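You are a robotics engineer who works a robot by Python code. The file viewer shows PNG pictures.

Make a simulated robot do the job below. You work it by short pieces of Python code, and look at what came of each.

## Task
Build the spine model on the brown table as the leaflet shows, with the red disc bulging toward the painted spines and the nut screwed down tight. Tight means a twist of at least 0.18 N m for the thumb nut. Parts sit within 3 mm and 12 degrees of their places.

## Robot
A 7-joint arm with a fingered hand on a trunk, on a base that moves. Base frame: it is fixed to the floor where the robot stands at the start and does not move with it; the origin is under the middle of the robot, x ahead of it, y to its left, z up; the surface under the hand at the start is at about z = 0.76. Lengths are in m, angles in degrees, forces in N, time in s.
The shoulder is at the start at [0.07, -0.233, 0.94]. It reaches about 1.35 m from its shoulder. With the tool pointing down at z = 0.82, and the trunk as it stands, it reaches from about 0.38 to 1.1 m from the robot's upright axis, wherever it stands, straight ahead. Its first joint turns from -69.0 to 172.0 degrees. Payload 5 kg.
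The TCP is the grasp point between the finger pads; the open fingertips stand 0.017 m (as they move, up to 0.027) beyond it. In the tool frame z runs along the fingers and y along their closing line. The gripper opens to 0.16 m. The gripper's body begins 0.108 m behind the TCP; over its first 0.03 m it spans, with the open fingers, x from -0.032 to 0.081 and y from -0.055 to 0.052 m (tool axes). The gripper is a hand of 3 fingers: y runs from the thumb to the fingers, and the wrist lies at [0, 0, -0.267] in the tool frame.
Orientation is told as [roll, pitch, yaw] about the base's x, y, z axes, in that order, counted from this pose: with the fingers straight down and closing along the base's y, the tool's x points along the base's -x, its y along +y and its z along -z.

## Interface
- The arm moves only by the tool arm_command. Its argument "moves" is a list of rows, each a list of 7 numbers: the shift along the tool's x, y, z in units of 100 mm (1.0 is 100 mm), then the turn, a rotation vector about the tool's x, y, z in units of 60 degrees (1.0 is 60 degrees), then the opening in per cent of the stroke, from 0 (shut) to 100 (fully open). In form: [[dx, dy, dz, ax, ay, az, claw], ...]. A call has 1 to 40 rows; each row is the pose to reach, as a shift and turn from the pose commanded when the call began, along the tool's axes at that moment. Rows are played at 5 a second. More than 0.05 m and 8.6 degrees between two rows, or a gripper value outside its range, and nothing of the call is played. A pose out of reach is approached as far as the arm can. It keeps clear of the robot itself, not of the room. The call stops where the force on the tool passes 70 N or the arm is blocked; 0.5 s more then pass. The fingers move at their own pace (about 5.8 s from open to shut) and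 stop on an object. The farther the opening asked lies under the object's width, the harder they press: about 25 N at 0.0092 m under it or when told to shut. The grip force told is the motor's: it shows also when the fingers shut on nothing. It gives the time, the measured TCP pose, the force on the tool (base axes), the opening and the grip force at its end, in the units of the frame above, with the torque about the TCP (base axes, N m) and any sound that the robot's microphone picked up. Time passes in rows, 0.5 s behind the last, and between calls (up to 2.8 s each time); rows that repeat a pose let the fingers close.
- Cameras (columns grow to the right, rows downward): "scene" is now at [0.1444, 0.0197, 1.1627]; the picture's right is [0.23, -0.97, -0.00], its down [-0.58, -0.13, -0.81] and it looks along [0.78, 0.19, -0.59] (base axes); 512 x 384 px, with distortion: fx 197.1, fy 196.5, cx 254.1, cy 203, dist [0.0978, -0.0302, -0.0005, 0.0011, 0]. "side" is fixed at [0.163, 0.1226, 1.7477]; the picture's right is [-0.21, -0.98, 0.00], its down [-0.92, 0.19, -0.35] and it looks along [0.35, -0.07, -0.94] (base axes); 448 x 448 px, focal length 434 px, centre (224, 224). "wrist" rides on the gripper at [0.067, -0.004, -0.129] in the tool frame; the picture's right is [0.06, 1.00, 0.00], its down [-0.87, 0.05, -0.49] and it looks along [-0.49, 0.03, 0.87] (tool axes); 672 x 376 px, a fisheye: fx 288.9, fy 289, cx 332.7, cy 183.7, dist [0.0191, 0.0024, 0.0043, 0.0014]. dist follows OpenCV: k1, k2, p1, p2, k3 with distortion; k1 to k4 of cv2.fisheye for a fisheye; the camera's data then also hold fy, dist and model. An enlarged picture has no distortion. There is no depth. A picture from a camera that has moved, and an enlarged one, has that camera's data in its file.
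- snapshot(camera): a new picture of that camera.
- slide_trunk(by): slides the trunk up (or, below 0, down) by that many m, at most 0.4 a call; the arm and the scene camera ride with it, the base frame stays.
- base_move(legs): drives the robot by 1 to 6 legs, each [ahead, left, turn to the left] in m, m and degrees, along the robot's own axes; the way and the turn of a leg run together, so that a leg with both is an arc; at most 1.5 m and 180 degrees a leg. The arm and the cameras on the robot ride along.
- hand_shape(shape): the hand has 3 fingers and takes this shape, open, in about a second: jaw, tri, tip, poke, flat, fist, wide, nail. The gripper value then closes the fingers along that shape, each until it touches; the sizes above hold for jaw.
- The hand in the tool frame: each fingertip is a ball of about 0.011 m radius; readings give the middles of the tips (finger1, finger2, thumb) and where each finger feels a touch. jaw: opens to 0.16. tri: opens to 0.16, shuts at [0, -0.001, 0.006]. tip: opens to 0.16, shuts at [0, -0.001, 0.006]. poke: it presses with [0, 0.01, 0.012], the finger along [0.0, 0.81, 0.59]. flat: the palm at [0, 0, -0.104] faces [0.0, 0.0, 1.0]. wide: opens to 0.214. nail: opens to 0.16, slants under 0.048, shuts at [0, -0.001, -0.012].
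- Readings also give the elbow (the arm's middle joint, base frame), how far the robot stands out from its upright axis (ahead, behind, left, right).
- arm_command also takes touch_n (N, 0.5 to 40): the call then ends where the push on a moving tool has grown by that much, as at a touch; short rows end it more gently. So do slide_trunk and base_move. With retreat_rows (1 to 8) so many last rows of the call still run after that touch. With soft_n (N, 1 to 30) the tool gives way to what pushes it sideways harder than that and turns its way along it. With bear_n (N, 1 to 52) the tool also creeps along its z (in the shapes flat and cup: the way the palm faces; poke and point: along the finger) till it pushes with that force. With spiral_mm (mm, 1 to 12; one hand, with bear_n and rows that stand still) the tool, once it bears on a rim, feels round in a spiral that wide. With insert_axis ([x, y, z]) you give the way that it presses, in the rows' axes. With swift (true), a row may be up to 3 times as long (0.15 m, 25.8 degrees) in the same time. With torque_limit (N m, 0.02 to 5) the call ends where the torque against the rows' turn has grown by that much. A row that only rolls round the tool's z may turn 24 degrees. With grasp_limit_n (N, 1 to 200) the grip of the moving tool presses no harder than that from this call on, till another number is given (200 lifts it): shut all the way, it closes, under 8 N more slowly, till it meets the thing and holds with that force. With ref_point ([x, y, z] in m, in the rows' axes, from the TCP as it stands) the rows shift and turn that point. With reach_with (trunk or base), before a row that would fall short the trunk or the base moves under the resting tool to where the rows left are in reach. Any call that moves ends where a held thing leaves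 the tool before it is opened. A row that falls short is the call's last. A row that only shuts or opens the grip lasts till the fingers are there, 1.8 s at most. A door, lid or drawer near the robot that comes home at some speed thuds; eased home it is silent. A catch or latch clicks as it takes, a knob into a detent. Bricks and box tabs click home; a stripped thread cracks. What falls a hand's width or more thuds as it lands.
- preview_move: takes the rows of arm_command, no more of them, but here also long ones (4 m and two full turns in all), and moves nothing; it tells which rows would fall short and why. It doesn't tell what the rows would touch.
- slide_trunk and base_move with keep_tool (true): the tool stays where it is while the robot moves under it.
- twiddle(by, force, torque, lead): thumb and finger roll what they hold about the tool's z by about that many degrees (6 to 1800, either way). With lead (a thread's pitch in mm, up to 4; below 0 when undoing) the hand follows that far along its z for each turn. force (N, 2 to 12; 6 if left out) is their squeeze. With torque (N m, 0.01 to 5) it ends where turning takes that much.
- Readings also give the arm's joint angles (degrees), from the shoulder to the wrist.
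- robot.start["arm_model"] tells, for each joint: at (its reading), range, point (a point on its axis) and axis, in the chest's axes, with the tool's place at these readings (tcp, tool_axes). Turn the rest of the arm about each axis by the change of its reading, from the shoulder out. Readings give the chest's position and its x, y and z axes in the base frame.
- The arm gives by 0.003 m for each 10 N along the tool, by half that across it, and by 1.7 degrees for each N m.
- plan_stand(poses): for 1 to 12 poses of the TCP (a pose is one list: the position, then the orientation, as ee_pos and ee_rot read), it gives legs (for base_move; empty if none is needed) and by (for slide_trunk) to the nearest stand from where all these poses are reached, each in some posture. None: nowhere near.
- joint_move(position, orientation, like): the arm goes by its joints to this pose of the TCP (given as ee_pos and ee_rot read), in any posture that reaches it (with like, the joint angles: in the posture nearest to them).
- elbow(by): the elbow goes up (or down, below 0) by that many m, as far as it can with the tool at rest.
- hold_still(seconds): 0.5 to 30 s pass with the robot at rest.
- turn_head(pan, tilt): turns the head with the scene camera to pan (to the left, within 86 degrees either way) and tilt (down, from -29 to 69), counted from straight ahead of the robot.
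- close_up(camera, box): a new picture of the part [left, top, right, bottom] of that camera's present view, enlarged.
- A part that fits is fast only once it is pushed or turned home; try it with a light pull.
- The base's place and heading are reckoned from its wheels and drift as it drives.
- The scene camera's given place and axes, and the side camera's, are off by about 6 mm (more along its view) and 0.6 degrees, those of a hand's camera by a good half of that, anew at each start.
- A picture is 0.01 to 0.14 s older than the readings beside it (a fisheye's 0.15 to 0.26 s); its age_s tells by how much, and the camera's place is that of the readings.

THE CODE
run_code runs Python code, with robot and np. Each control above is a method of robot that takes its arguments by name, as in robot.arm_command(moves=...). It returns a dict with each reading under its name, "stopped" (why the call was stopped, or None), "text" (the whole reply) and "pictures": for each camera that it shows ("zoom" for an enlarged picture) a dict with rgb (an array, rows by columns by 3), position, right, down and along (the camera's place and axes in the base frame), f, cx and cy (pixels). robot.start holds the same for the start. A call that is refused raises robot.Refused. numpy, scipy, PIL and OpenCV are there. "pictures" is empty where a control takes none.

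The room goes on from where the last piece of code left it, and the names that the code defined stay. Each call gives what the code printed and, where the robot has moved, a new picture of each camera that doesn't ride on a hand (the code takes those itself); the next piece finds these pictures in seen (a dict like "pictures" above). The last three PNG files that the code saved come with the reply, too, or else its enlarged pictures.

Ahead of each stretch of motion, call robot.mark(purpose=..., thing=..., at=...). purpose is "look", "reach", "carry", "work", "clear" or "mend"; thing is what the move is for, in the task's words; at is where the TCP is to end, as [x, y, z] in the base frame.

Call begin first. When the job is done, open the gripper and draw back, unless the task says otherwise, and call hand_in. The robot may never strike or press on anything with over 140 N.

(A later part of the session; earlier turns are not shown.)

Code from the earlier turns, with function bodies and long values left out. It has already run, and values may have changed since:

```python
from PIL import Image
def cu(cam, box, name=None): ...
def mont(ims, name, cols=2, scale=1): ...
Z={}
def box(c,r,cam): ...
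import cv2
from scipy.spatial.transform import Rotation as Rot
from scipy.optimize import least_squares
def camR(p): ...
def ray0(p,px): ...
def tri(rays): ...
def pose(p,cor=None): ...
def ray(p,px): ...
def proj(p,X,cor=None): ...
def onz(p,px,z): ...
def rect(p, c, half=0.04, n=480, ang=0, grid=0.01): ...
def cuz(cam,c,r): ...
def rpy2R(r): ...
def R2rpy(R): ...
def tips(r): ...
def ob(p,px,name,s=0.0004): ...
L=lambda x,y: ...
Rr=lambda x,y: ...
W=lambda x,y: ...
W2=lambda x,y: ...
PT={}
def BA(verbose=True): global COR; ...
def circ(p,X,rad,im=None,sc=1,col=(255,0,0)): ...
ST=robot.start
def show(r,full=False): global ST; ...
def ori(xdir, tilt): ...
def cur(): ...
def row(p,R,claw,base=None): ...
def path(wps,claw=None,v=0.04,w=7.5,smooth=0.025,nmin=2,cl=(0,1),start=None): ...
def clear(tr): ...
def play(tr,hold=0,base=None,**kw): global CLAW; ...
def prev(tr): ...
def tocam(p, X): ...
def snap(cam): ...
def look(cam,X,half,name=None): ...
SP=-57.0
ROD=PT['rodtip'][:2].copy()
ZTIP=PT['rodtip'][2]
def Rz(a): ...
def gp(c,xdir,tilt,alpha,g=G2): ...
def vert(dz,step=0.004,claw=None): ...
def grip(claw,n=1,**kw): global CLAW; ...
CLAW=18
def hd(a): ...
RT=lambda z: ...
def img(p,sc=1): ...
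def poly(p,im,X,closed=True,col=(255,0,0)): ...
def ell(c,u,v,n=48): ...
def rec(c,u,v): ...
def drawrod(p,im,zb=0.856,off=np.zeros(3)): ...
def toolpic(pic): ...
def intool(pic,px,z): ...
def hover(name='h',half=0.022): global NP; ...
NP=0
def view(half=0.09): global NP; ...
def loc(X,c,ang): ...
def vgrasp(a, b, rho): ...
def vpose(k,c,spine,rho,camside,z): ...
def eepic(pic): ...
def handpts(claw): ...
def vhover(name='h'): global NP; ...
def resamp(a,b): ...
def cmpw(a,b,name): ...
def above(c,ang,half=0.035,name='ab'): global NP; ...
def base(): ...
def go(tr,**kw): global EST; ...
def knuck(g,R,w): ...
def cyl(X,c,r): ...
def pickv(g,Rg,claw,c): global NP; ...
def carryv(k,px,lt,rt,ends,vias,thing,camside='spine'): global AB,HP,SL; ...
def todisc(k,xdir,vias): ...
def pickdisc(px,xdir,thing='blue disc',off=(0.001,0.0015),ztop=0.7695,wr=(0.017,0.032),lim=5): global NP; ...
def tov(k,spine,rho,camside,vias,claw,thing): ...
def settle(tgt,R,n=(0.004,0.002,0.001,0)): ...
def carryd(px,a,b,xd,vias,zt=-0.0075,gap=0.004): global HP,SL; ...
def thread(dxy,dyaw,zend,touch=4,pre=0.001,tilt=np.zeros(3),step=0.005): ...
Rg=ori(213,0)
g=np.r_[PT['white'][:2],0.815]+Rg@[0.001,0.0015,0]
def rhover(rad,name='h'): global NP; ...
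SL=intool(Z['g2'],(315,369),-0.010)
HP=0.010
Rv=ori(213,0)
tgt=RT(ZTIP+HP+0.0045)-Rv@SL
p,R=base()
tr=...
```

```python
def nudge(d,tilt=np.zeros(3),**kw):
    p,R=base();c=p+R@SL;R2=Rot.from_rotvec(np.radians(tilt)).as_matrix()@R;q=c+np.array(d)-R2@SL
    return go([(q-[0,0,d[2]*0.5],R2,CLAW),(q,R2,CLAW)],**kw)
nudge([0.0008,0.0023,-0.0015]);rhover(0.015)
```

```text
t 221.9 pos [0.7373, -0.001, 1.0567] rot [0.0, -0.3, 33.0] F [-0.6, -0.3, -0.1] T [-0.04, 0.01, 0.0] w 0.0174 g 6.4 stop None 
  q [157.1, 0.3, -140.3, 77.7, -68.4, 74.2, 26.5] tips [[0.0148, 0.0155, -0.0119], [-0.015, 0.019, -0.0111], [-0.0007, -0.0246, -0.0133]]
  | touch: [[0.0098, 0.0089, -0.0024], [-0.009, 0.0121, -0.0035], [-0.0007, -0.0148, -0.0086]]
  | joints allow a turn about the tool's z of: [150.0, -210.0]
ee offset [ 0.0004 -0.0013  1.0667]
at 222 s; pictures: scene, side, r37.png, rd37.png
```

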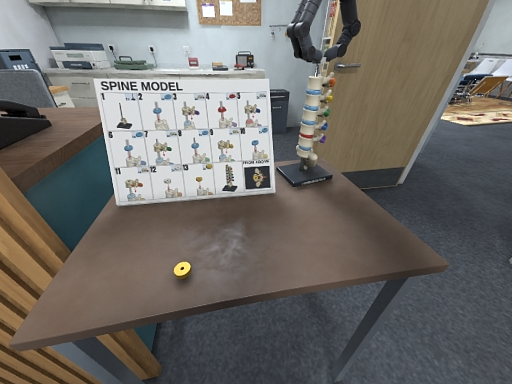

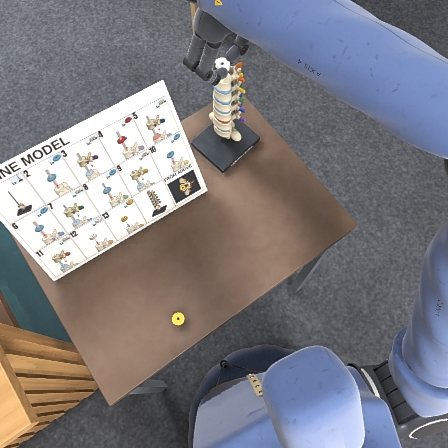

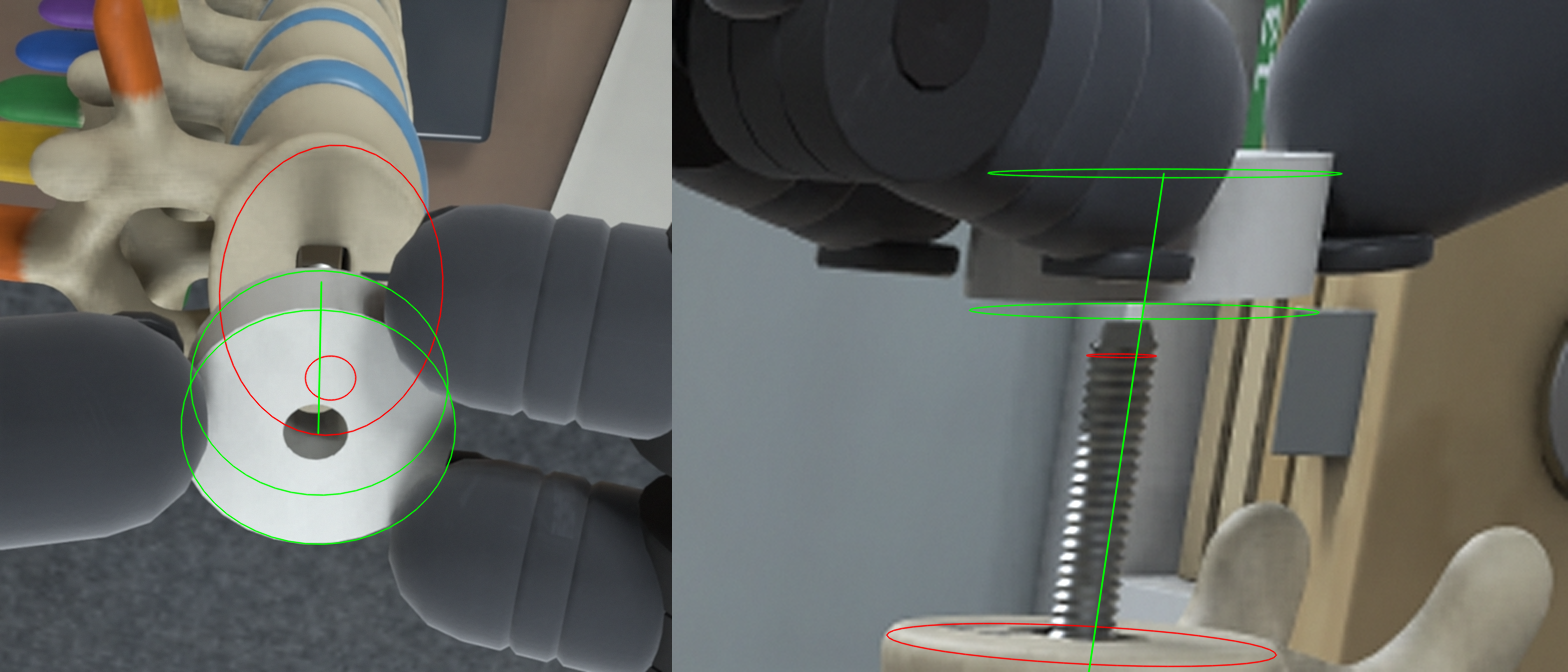

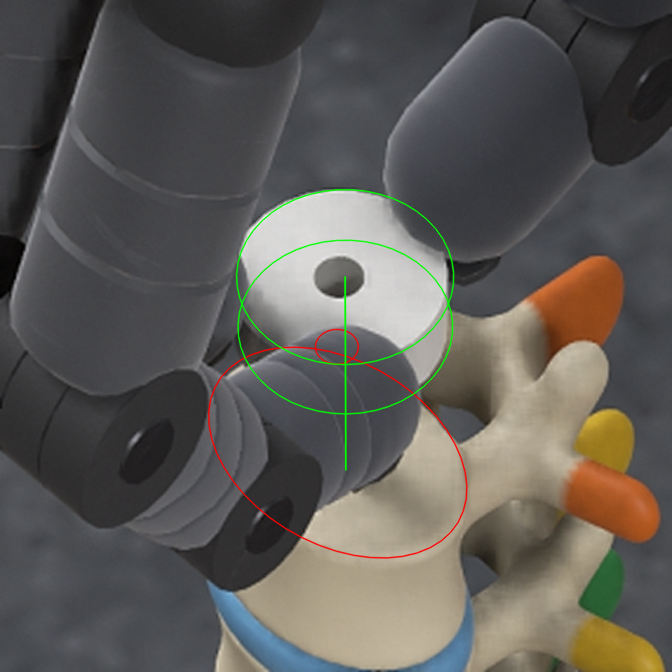

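```python
zend=cur()[0][2]-0.0245
thread(np.array([0.0,0.0005,0]),0,zend,touch=4,pre=0.0005,step=0.003)
if abs(ST['ee_pos'][2]-zend)<0.004:
    robot.mark(purpose='clear',thing='white spacer',at=list(cur()[0]+[0,0,0.05]))
    grip(21,1)
    a=look('scene',RT(1.04),0.04,'top2');b=look('side',PT['nut'],0.04);c_=look('scene',PT['nut']-[0,0,0.008],0.022,'nut2')
    mont([img(a,1.5),rect(b,PT['nut'],0.036,576,0),img(c_,1.5)],'c18.png',cols=2)
else: rhover(0.015)
```

```text
t 224.3 pos [0.7379, 0.0005, 1.0324] rot [0.2, -0.4, 33.1] F [0.4, 0.2, 0.2] T [-0.02, -0.01, -0.02] w 0.018 g 4.2 stop None 
  q [155.5, 2.6, -137.1, 80.3, -68.2, 70.1, 29.5] tips [[0.0148, 0.0155, -0.0119], [-0.0149, 0.019, -0.0114], [-0.0007, -0.0246, -0.0133]]
  | touch: [[0.0091, 0.0096, -0.0036], [-0.0086, 0.0116, -0.0029], [-0.0001, -0.015, -0.0092]]
  | joints allow a turn about the tool's z of: [150.0, -210.0]
t 225.5 pos [0.7379, 0.0003, 1.0326] rot [0.0, -0.4, 33.1] F [0.8, 0.2, -0.1] T [-0.03, 0.01, -0.02] w 0.0317 g 0.0 stop None 
  q [155.5, 2.6, -137.1, 80.3, -68.2, 70.1, 29.5] tips [[0.0144, 0.027, -0.0123], [-0.0157, 0.0269, -0.0112], [0.0003, -0.0286, -0.0135]]
  | mean force: [0.02, 0.04, -0.06]
  | joints allow a turn about the tool's z of: [150.0, -210.0]
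at 226 s; pictures: scene, side, c18.png
```

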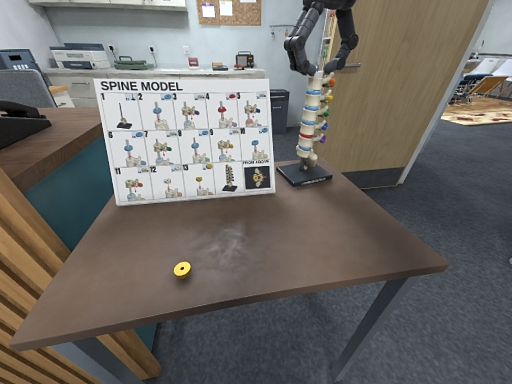

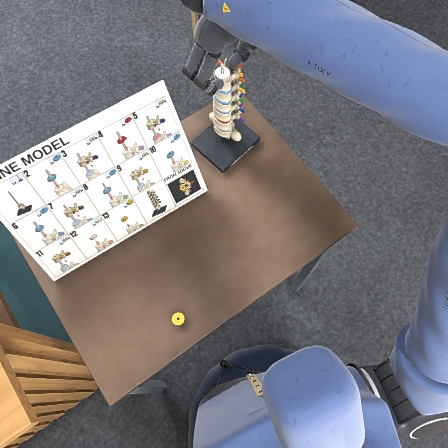

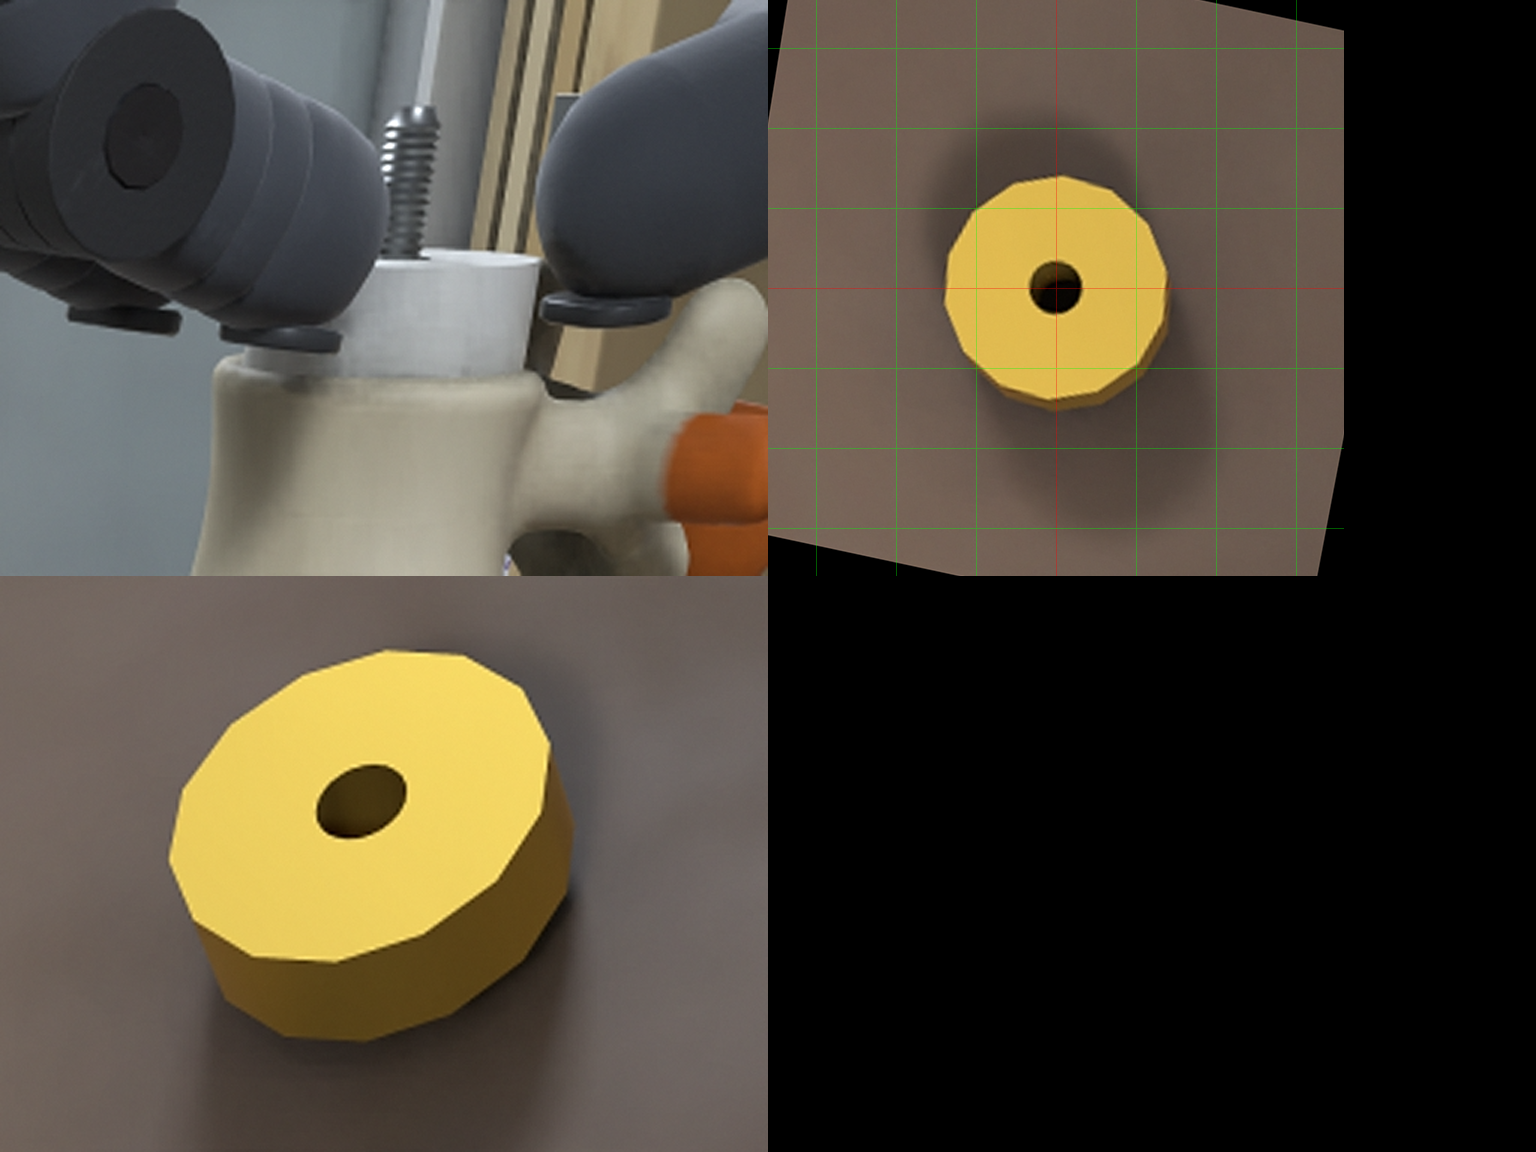

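```python
Rg=ori(213,0);g=np.r_[PT['nut'][:2],0.815]+Rg@[0.0005,-0.0005,0]
p,R=base()
tr=path([(p+[0,0,0.05],R),((0.62,0.0,1.07),R),(g+[0.01,-0.008,0.04],Rg),(g,Rg)],claw=24,v=0.04,w=8,smooth=0.012,start=base(),cl=(0.5,0.9))
if prev(tr) and clear(tr).min()>0.003:
    robot.mark(purpose='reach',thing='thumb nut',at=[g[0],g[1],0.761])
    go(tr);print(g);above(np.r_[PT['nut'][:2],0.7745],213,0.0336)
    print(robot.preview_move(moves=[[0,0,0.6,0,0,0,26]])['text'])
```

```text
18 rows; clear rod/leaflet/table [0.0099 0.0756 0.055 ] reach ok
t 229.5 pos [0.3218, 0.1925, 0.8167] rot [0.2, 0.0, 32.8] F [-0.5, 1.0, 0.0] T [0.03, 0.05, 0.0] w 0.0376 g 0.0 stop None 
  q [144.2, 3.8, -88.6, 126.4, -53.9, 43.6, 105.4] tips [[0.0153, 0.0301, -0.0122], [-0.0147, 0.0297, -0.0114], [0.0001, -0.0311, -0.0143]]
  | joints allow a turn about the tool's z of: [70.0, -280.0]
[0.3209 0.1898 0.815 ]
every row is in reach
fingertips at the last pose, as now bent (base frame): [[0.292, 0.209, 0.767], [0.318, 0.225, 0.767], [0.338, 0.166, 0.769]]
at 230 s; pictures: scene, side, ab38.png
```

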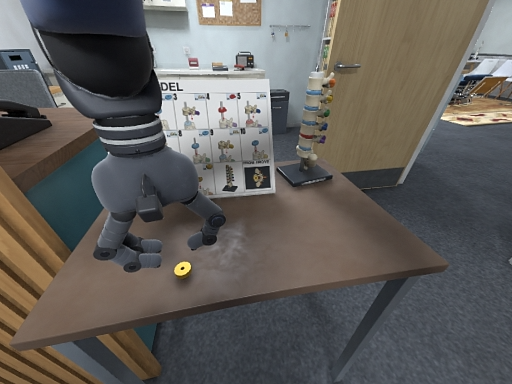

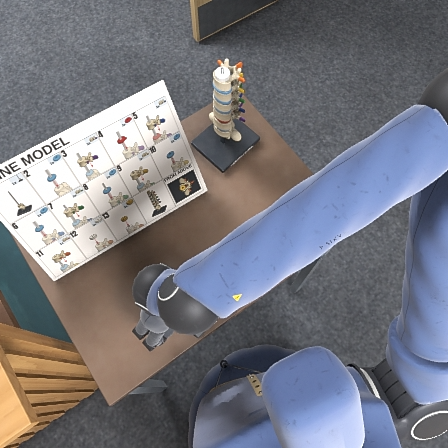

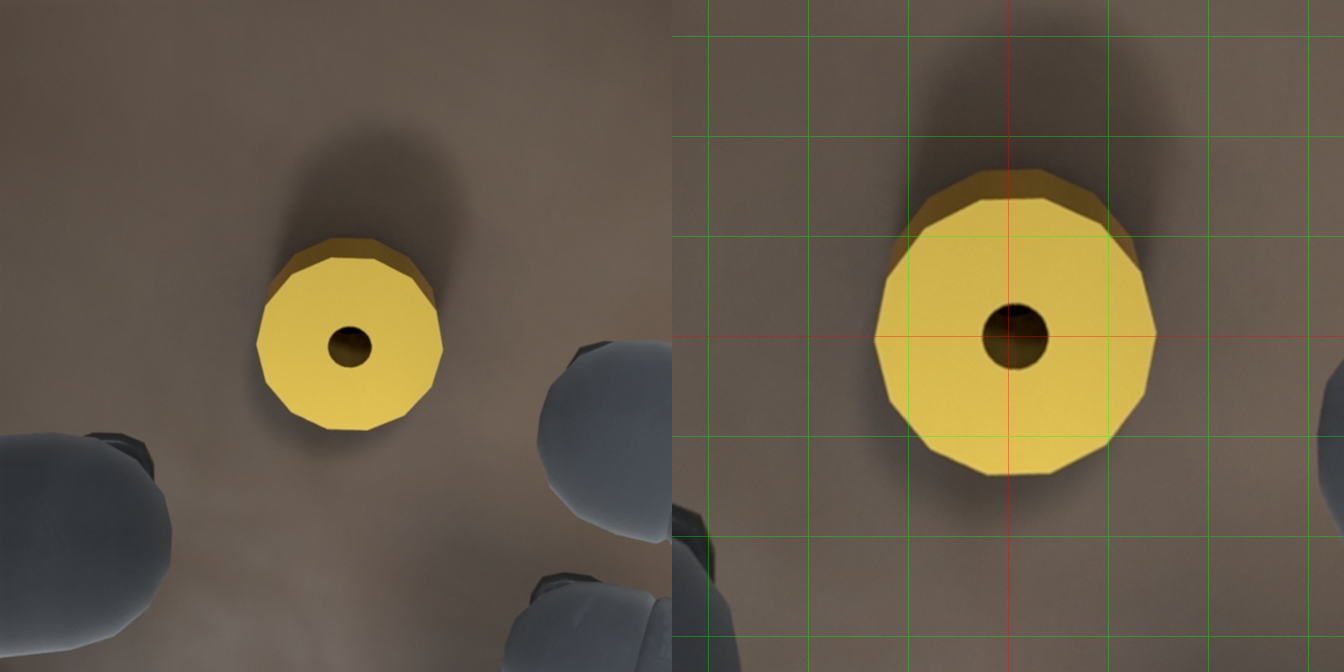

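```python
c=onz(eepic(Z['ab']),(350,347),0.775);R=ori(213,0);g=c+R@[0.0,-0.001,0];print('target',g)
go(path([([g[0],g[1],0.785],R),([g[0],g[1],0.763],R)],v=0.015,smooth=0.004,start=base()))
def nutpose(name='g2'):
    # top face of the nut by colour, fitted as a circle in the tool frame
    p,R=cur();a=look('wrist',p+R@[0,0,-0.012],0.035,name);im=img(a)
    return a
def hole(a,guess,zt):
    im=cv2.GaussianBlur(img(a),(0,0),1).astype(float);v=im[...,0]
    x,y=map(int,guess);sub=v[y-70:y+70,x-70:x+70];th=(np.percentile(sub,70)*0.8)
    n,lab,st,cen=cv2.connectedComponentsWithStats((sub<th).astype('uint8'))
    k=min([i for i in range(1,n) if st[i,4]>500],key=lambda i:np.hypot(*(cen[i]-70)))
    px=cen[k]+[x-70,y-70];return px,intool(a,px,zt)
a=nutpose('g0');zt=cur()[0][2]-0.775
px,s=hole(a,proj(toolpic(a),[0,0,zt]),zt);print(px,s)
Image.fromarray(img(a)).save('c19.png')
```

```text
target [0.321  0.1902 0.775 ]
t 231.0 pos [0.3208, 0.1909, 0.7622] rot [0.3, 0.0, 32.8] F [-0.9, -0.3, 0.0] T [0.01, 0.03, 0.04] w 0.0376 g 0.1 stop None 
  q [141.4, 1.6, -90.9, 129.5, -52.0, 37.6, 107.9] tips [[0.0153, 0.0301, -0.0122], [-0.0147, 0.0297, -0.0114], [0.0001, -0.0311, -0.0143]]
  | joints allow a turn about the tool's z of: [60.0, -280.0]
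[333.8299 331.4566] [ 0.0003 -0.0006 -0.0128]
at 231 s; pictures: scene, side, c19.png
```

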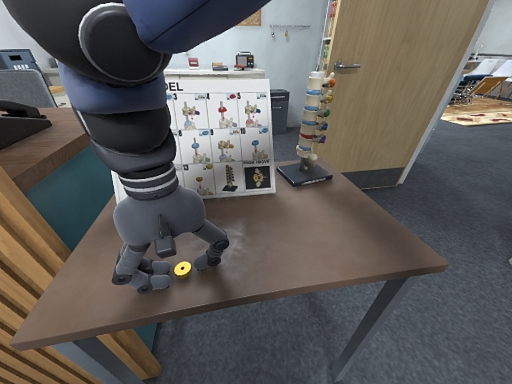

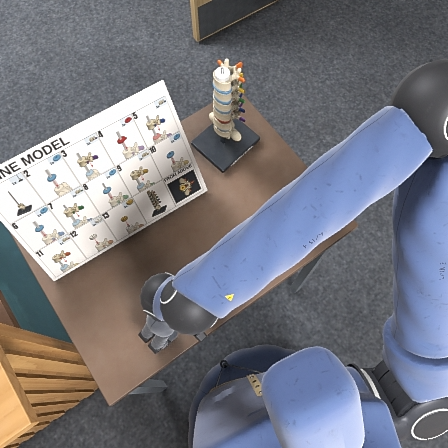

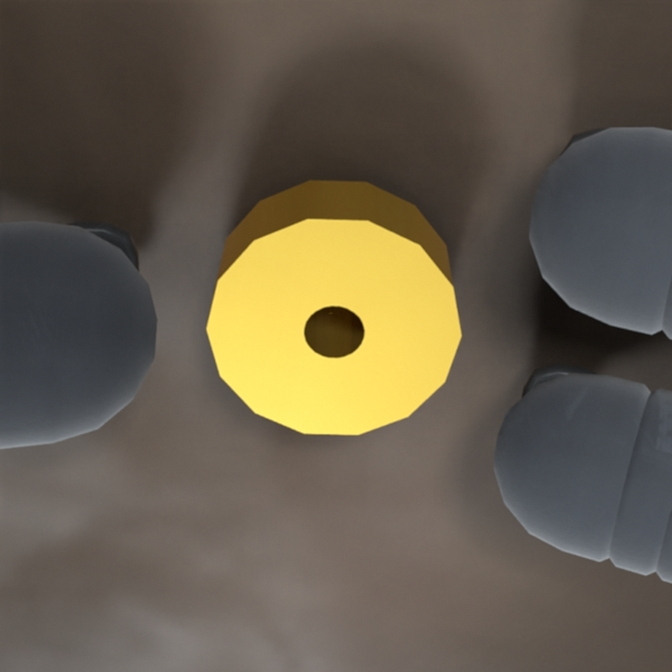

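```python
show(robot.arm_command(moves=[[0.004,-0.012,0,0,0,0,CLAW]]*3,bear_n=3))
grip(0,3,grasp_limit_n=8,bear_n=3)
ims=[img(nutpose('g1'))]
if 0.012<ST['width']<0.028:
    robot.mark(purpose='carry',thing='thumb nut',at=[ROD[0],ROD[1],1.054])
    p,R=base();go([(p+[0,0,0.008*i],R,CLAW) for i in range(1,4)])
    ims.append(img(nutpose('g2')))
    ims.append(img(look('scene',cur()[0]+[0,0,0.008],0.03),1.3))
mont(ims,'c20.png',cols=2)
```

```text
t 231.9 pos [0.3209, 0.1898, 0.7599] rot [0.3, 0.0, 32.8] F [-0.6, 0.6, -0.6] T [-0.02, -0.01, 0.02] w 0.0376 g 0.0 stop None 
  q [141.2, 1.7, -91.0, 129.7, -52.0, 37.3, 107.9] tips [[0.0153, 0.0301, -0.0122], [-0.0147, 0.0297, -0.0114], [0.0001, -0.0311, -0.0143]]
  | mean force: [0.36, 0.16, -0.1]
  | joints allow a turn about the tool's z of: [60.0, -280.0]
t 234.4 pos [0.3206, 0.1891, 0.7579] rot [0.4, 0.1, 32.9] F [1.1, -0.1, 1.9] T [0.03, 0.0, -0.03] w 0.0162 g 8.3 stop None 
  q [141.1, 1.6, -91.0, 129.8, -52.0, 37.1, 108.0] tips [[0.015, 0.0156, -0.0121], [-0.0143, 0.0184, -0.0121], [0.0006, -0.0227, -0.0124]]
  | mean force: [0.55, 0.22, 2.57]
  | touch: [[0.008, 0.0097, -0.0116], [-0.0117, 0.0126, -0.0112], [-0.0014, -0.0134, -0.0123]]
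  | joints allow a turn about the tool's z of: [60.0, -280.0]
t 235.5 pos [0.3212, 0.1892, 0.7811] rot [0.3, 0.1, 32.9] F [0.2, 0.5, -1.3] T [0.02, 0.02, 0.0] w 0.0163 g 8.1 stop None 
  q [142.2, 2.7, -89.8, 128.7, -52.8, 39.7, 107.1] tips [[0.015, 0.0156, -0.0121], [-0.0143, 0.0184, -0.0121], [0.0005, -0.0216, -0.0126]]
  | touch: [[0.0078, 0.0093, -0.0122], [-0.0094, 0.0114, -0.0123], [-0.0012, -0.0133, -0.014]]
  | joints allow a turn about the tool's z of: [60.0, -280.0]
at 235 s; pictures: scene, side, c20.png
```

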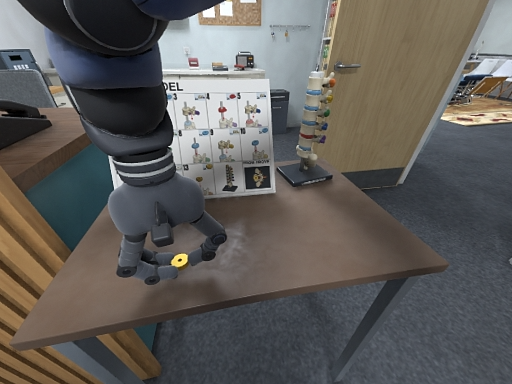

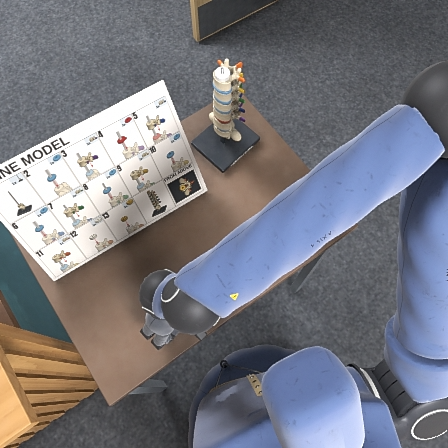

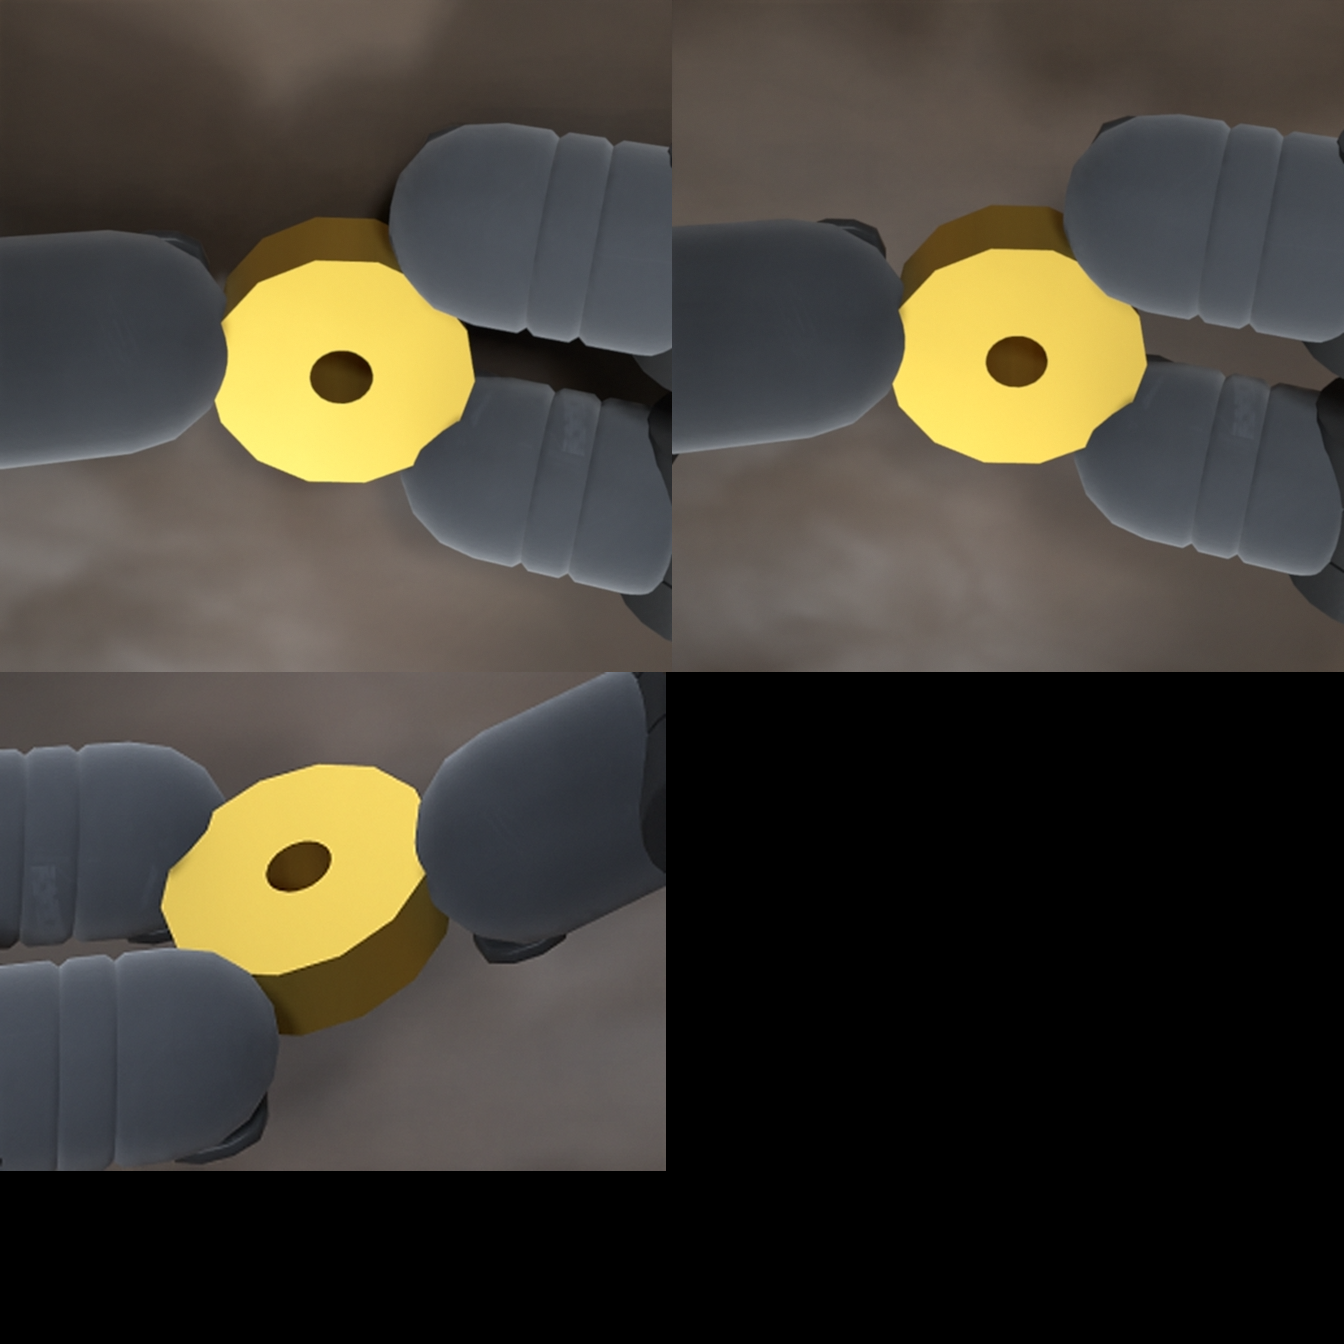

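```python
def fitnut(a,pts,centre=None):
    q=toolpic(a);an=np.radians([k*360/14+360/28 for k,_ in pts]);M=np.c_[np.cos(an),np.sin(an),0*an]*0.014;U=np.array([u for _,u in pts],float)
    if centre is not None: M=np.r_[M,[[0,0,0]]];U=np.r_[U,[centre]]
    f=lambda x:(proj(q,M@Rot.from_rotvec(x[3:]).as_matrix().T+x[:3])-U).ravel()
    s=least_squares(f,[0,0,-0.013,0,0,0],loss='soft_l1',x_scale=[.001]*3+[.03]*3)
    n=Rot.from_rotvec(s.x[3:]).as_matrix()[:,2]
    print('centre',s.x[:3],'rotvec',np.degrees(s.x[3:]),'axis',n,'rms',np.sqrt(np.mean(f(s.x)**2)));return s.x[:3],n
c0,n0=fitnut(Z['g0'],[(-1,(305,219)),(0,(367,220)),(-2,(253,240)),(-3,(217,280)),(-4,(206,328)),(-5,(219,375)),(-6,(254,413)),(-7,(304,434)),(6,(358,435)),(5,(410,417)),(4,(447,381)),(3,(461,335)),(2,(453,286)),(1,(420,244))],(333.8,331.5))
c1,n1=fitnut(Z['g2'],[(k,(x-672,y)) for k,(x,y) in [(-1,(990,249)),(0,(1052,250)),(-2,(942,271)),(2,(1139,315)),(3,(1146,362)),(6,(1040,463)),(-7,(986,462)),(-6,(934,441)),(-5,(899,403))]],(344.5,362))
Image.fromarray(img(Z['g2'],2)[380:1000,380:1020]).resize((1280,1240),Image.BICUBIC).save('c21.png')
```

```text
centre [-0.0001 -0.0006 -0.0122] rotvec [-0.1661  0.0893 -1.9487] axis [0.0016 0.0029 1.    ] rms 0.6767073985664032
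centre [-0.0016  0.0008 -0.017 ] rotvec [ 1.5436  1.1513 -1.4221] axis [ 0.0198 -0.0272  0.9994] rms 1.7306197148069438
at 235 s; pictures: c21.png
```

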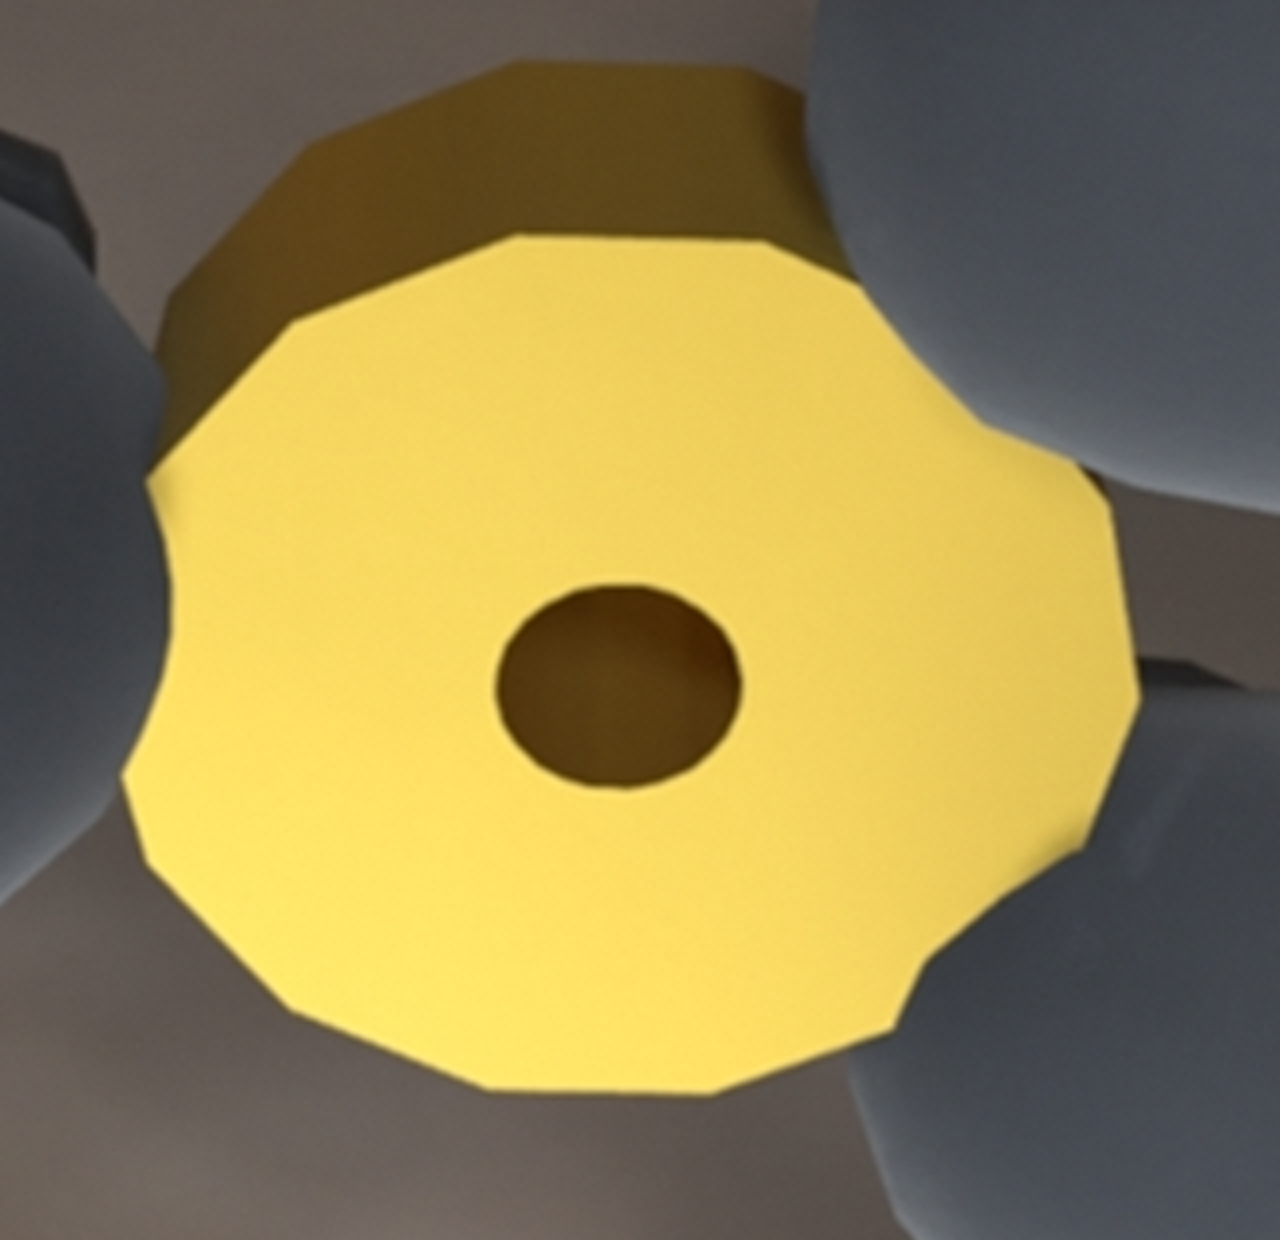

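```python
f4=lambda x,y:(189.65+x/4,189.65+y/4)
c1,n1=fitnut(Z['g2'],[(k,f4(*u)) for k,u in [(-1,(517,235)),(0,(766,241)),(-2,(293,322)),(2,(1109,503)),(3,(1140,697)),(6,(715,1094)),(-7,(488,1089)),(-6,(290,1010)),(-5,(147,861)),(5,(895,1029))]],f4(619,686))
SL=c1;HP=0.0145
Rv=ori(213,0);tgt=RT(ZTIP+HP+0.0055)-Rv@SL
p,R=base()
tr=path([(p+[0.01,-0.005,0.05],R),((0.62,0.01,1.085),Rv),(tgt+[0,0,0.028],Rv),(tgt+[0,0,0.009],Rv)],v=0.036,smooth=0.016,start=base())+settle(tgt,Rv)
if prev(tr) and clear(tr).min()>0.003:
    go(tr);print(tgt);rhover(0.014)
```

```text
centre [-0.0014  0.0007 -0.0174] rotvec [ 1.4503  0.9616 -1.131 ] axis [ 0.0165 -0.0255  0.9995] rms 1.1961356983548763
23 rows; clear rod/leaflet/table [0.0085 0.0846 0.0328] reach ok
t 240.4 pos [0.7378, 0.0006, 1.0581] rot [-0.3, 0.1, 33.0] F [0.7, 0.9, -0.1] T [0.0, 0.04, -0.03] w 0.0163 g 7.8 stop None 
  q [156.8, -0.5, -140.5, 76.6, -71.0, 74.5, 23.9] tips [[0.015, 0.0156, -0.0121], [-0.0143, 0.0184, -0.0121], [-0.0002, -0.0228, -0.013]]
  | touch: [[0.008, 0.0101, -0.0125], [-0.0101, 0.012, -0.0118], [-0.0008, -0.0126, -0.013]]
  | joints allow a turn about the tool's z of: [150.0, -210.0]
[0.7385 0.0002 1.058 ]
ee offset [-0.0008  0.0005  1.0755]
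at 240 s; pictures: scene, side, r39.png, rd39.png
```

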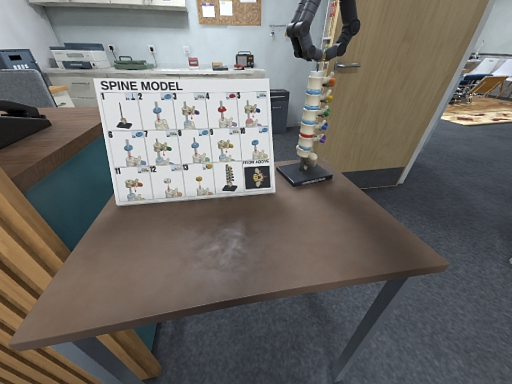

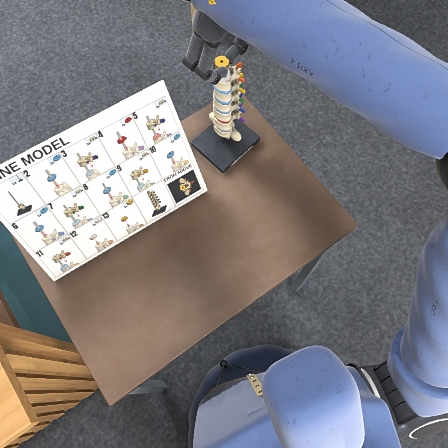

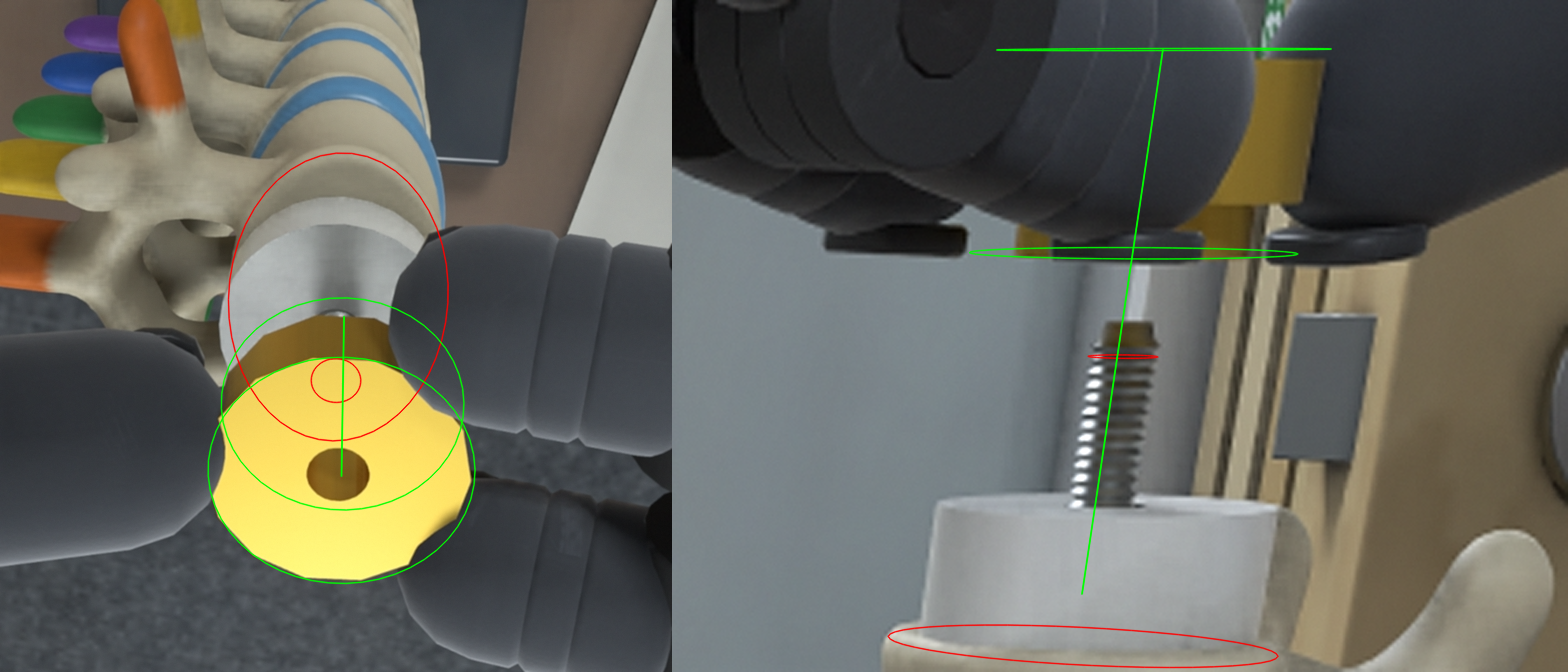

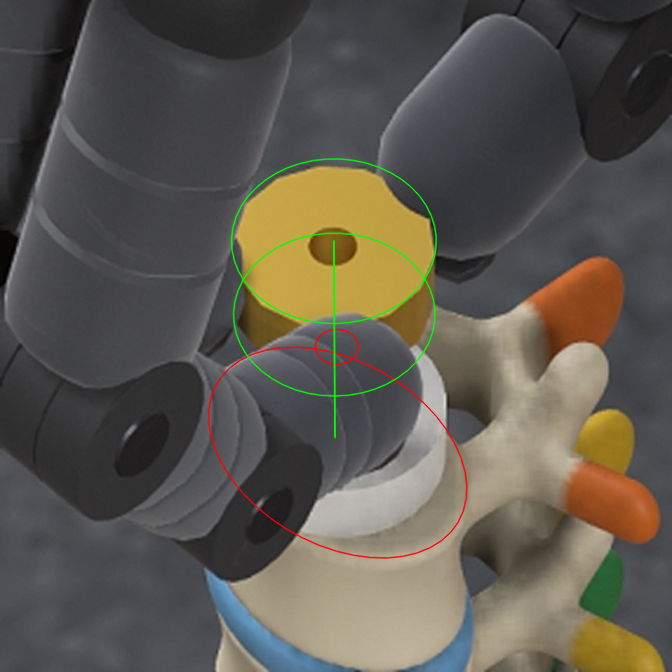

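```python
thread(np.array([0.00045,-0.0007,0]),0,cur()[0][2]-0.009,touch=2.5,pre=0.001,step=0.0012)
rhover(0.014)
```

```text
t 242.4 pos [0.7389, 0.0002, 1.0495] rot [-0.3, 0.1, 33.0] F [0.6, -0.3, -1.4] T [-0.03, 0.0, 0.0] w 0.0159 g 8.1 stop None 
  q [156.5, 0.3, -139.9, 77.9, -69.4, 73.3, 26.1] tips [[0.0152, 0.0156, -0.012], [-0.0143, 0.0184, -0.0121], [0.0003, -0.0222, -0.0128]]
  | touch: [[0.0082, 0.0099, -0.0118], [-0.01, 0.0122, -0.0114], [-0.0005, -0.0138, -0.0138]]
  | joints allow a turn about the tool's z of: [150.0, -210.0]
ee offset [0.0003 0.0001 1.0669]
at 242 s; pictures: scene, side, r40.png, rd40.png
```

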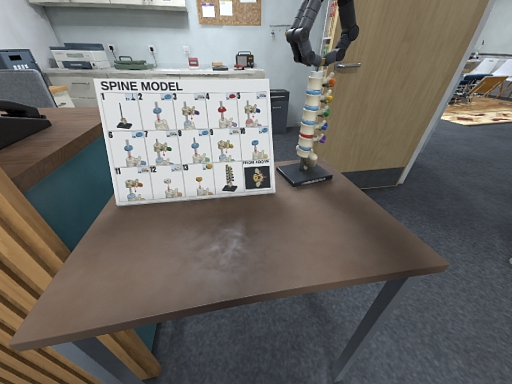

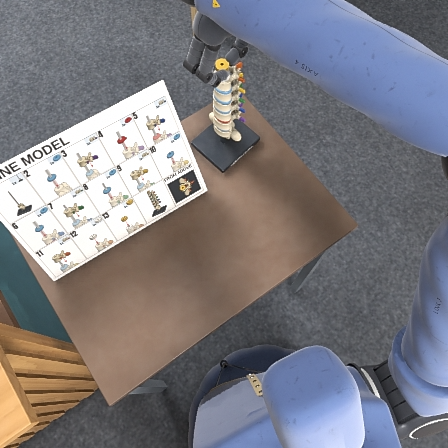

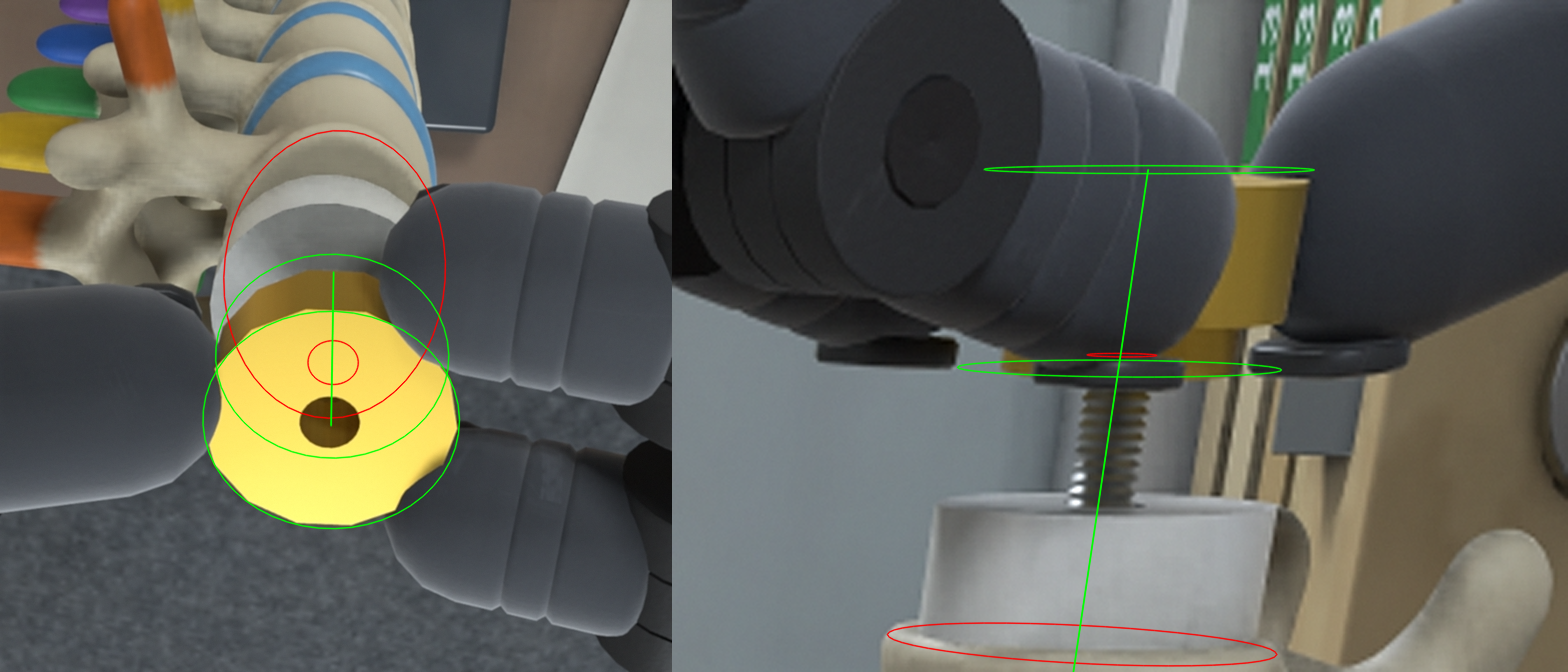

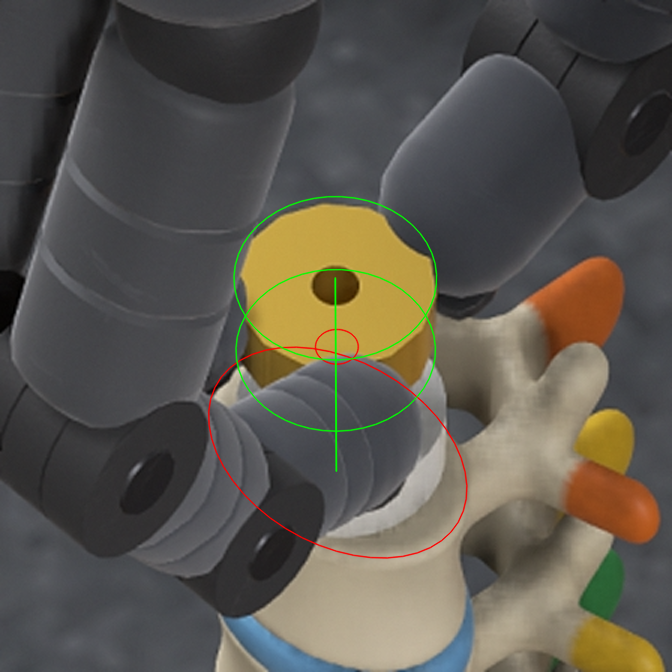

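```python
show(robot.arm_command(moves=[[0,0,0.007*i,0,0,0,0] for i in range(1,9)],touch_n=3))
def nutview(name='n'):
    global NP;NP+=1
    a=look('wrist',RT(1.058),0.032,name+'w');b=look('scene',RT(ZTIP),0.032,name+'s')
    Image.fromarray(np.concatenate([img(a),img(b,1.75)],1)).save(f'n{NP}.png')
nutview()
```

```text
t 244.7 pos [0.7394, 0.0007, 1.0443] rot [-0.3, 0.1, 33.0] F [-0.7, -1.3, -2.6] T [0.02, -0.04, -0.01] w 0.0158 g 8.3 stop stopped in row 8: the force on the tool changed by as much as was asked; the commanded pose now lies on the row's line, as far along as the tool got 
  q [156.2, 0.9, -139.0, 78.5, -69.3, 72.3, 26.9] tips [[0.0151, 0.0157, -0.0111], [-0.0143, 0.0184, -0.0121], [0.0001, -0.0227, -0.0133]]
  | touch: [[0.0075, 0.0108, -0.0114], [-0.0097, 0.0124, -0.0119], [-0.0006, -0.013, -0.0129]]
  | joints allow a turn about the tool's z of: [150.0, -210.0]
  | stopped in row 8: the force on the tool changed by as much as was asked; the commanded pose now lies on the row's line, as far along as the tool got
at 245 s; pictures: scene, side, n41.png
```

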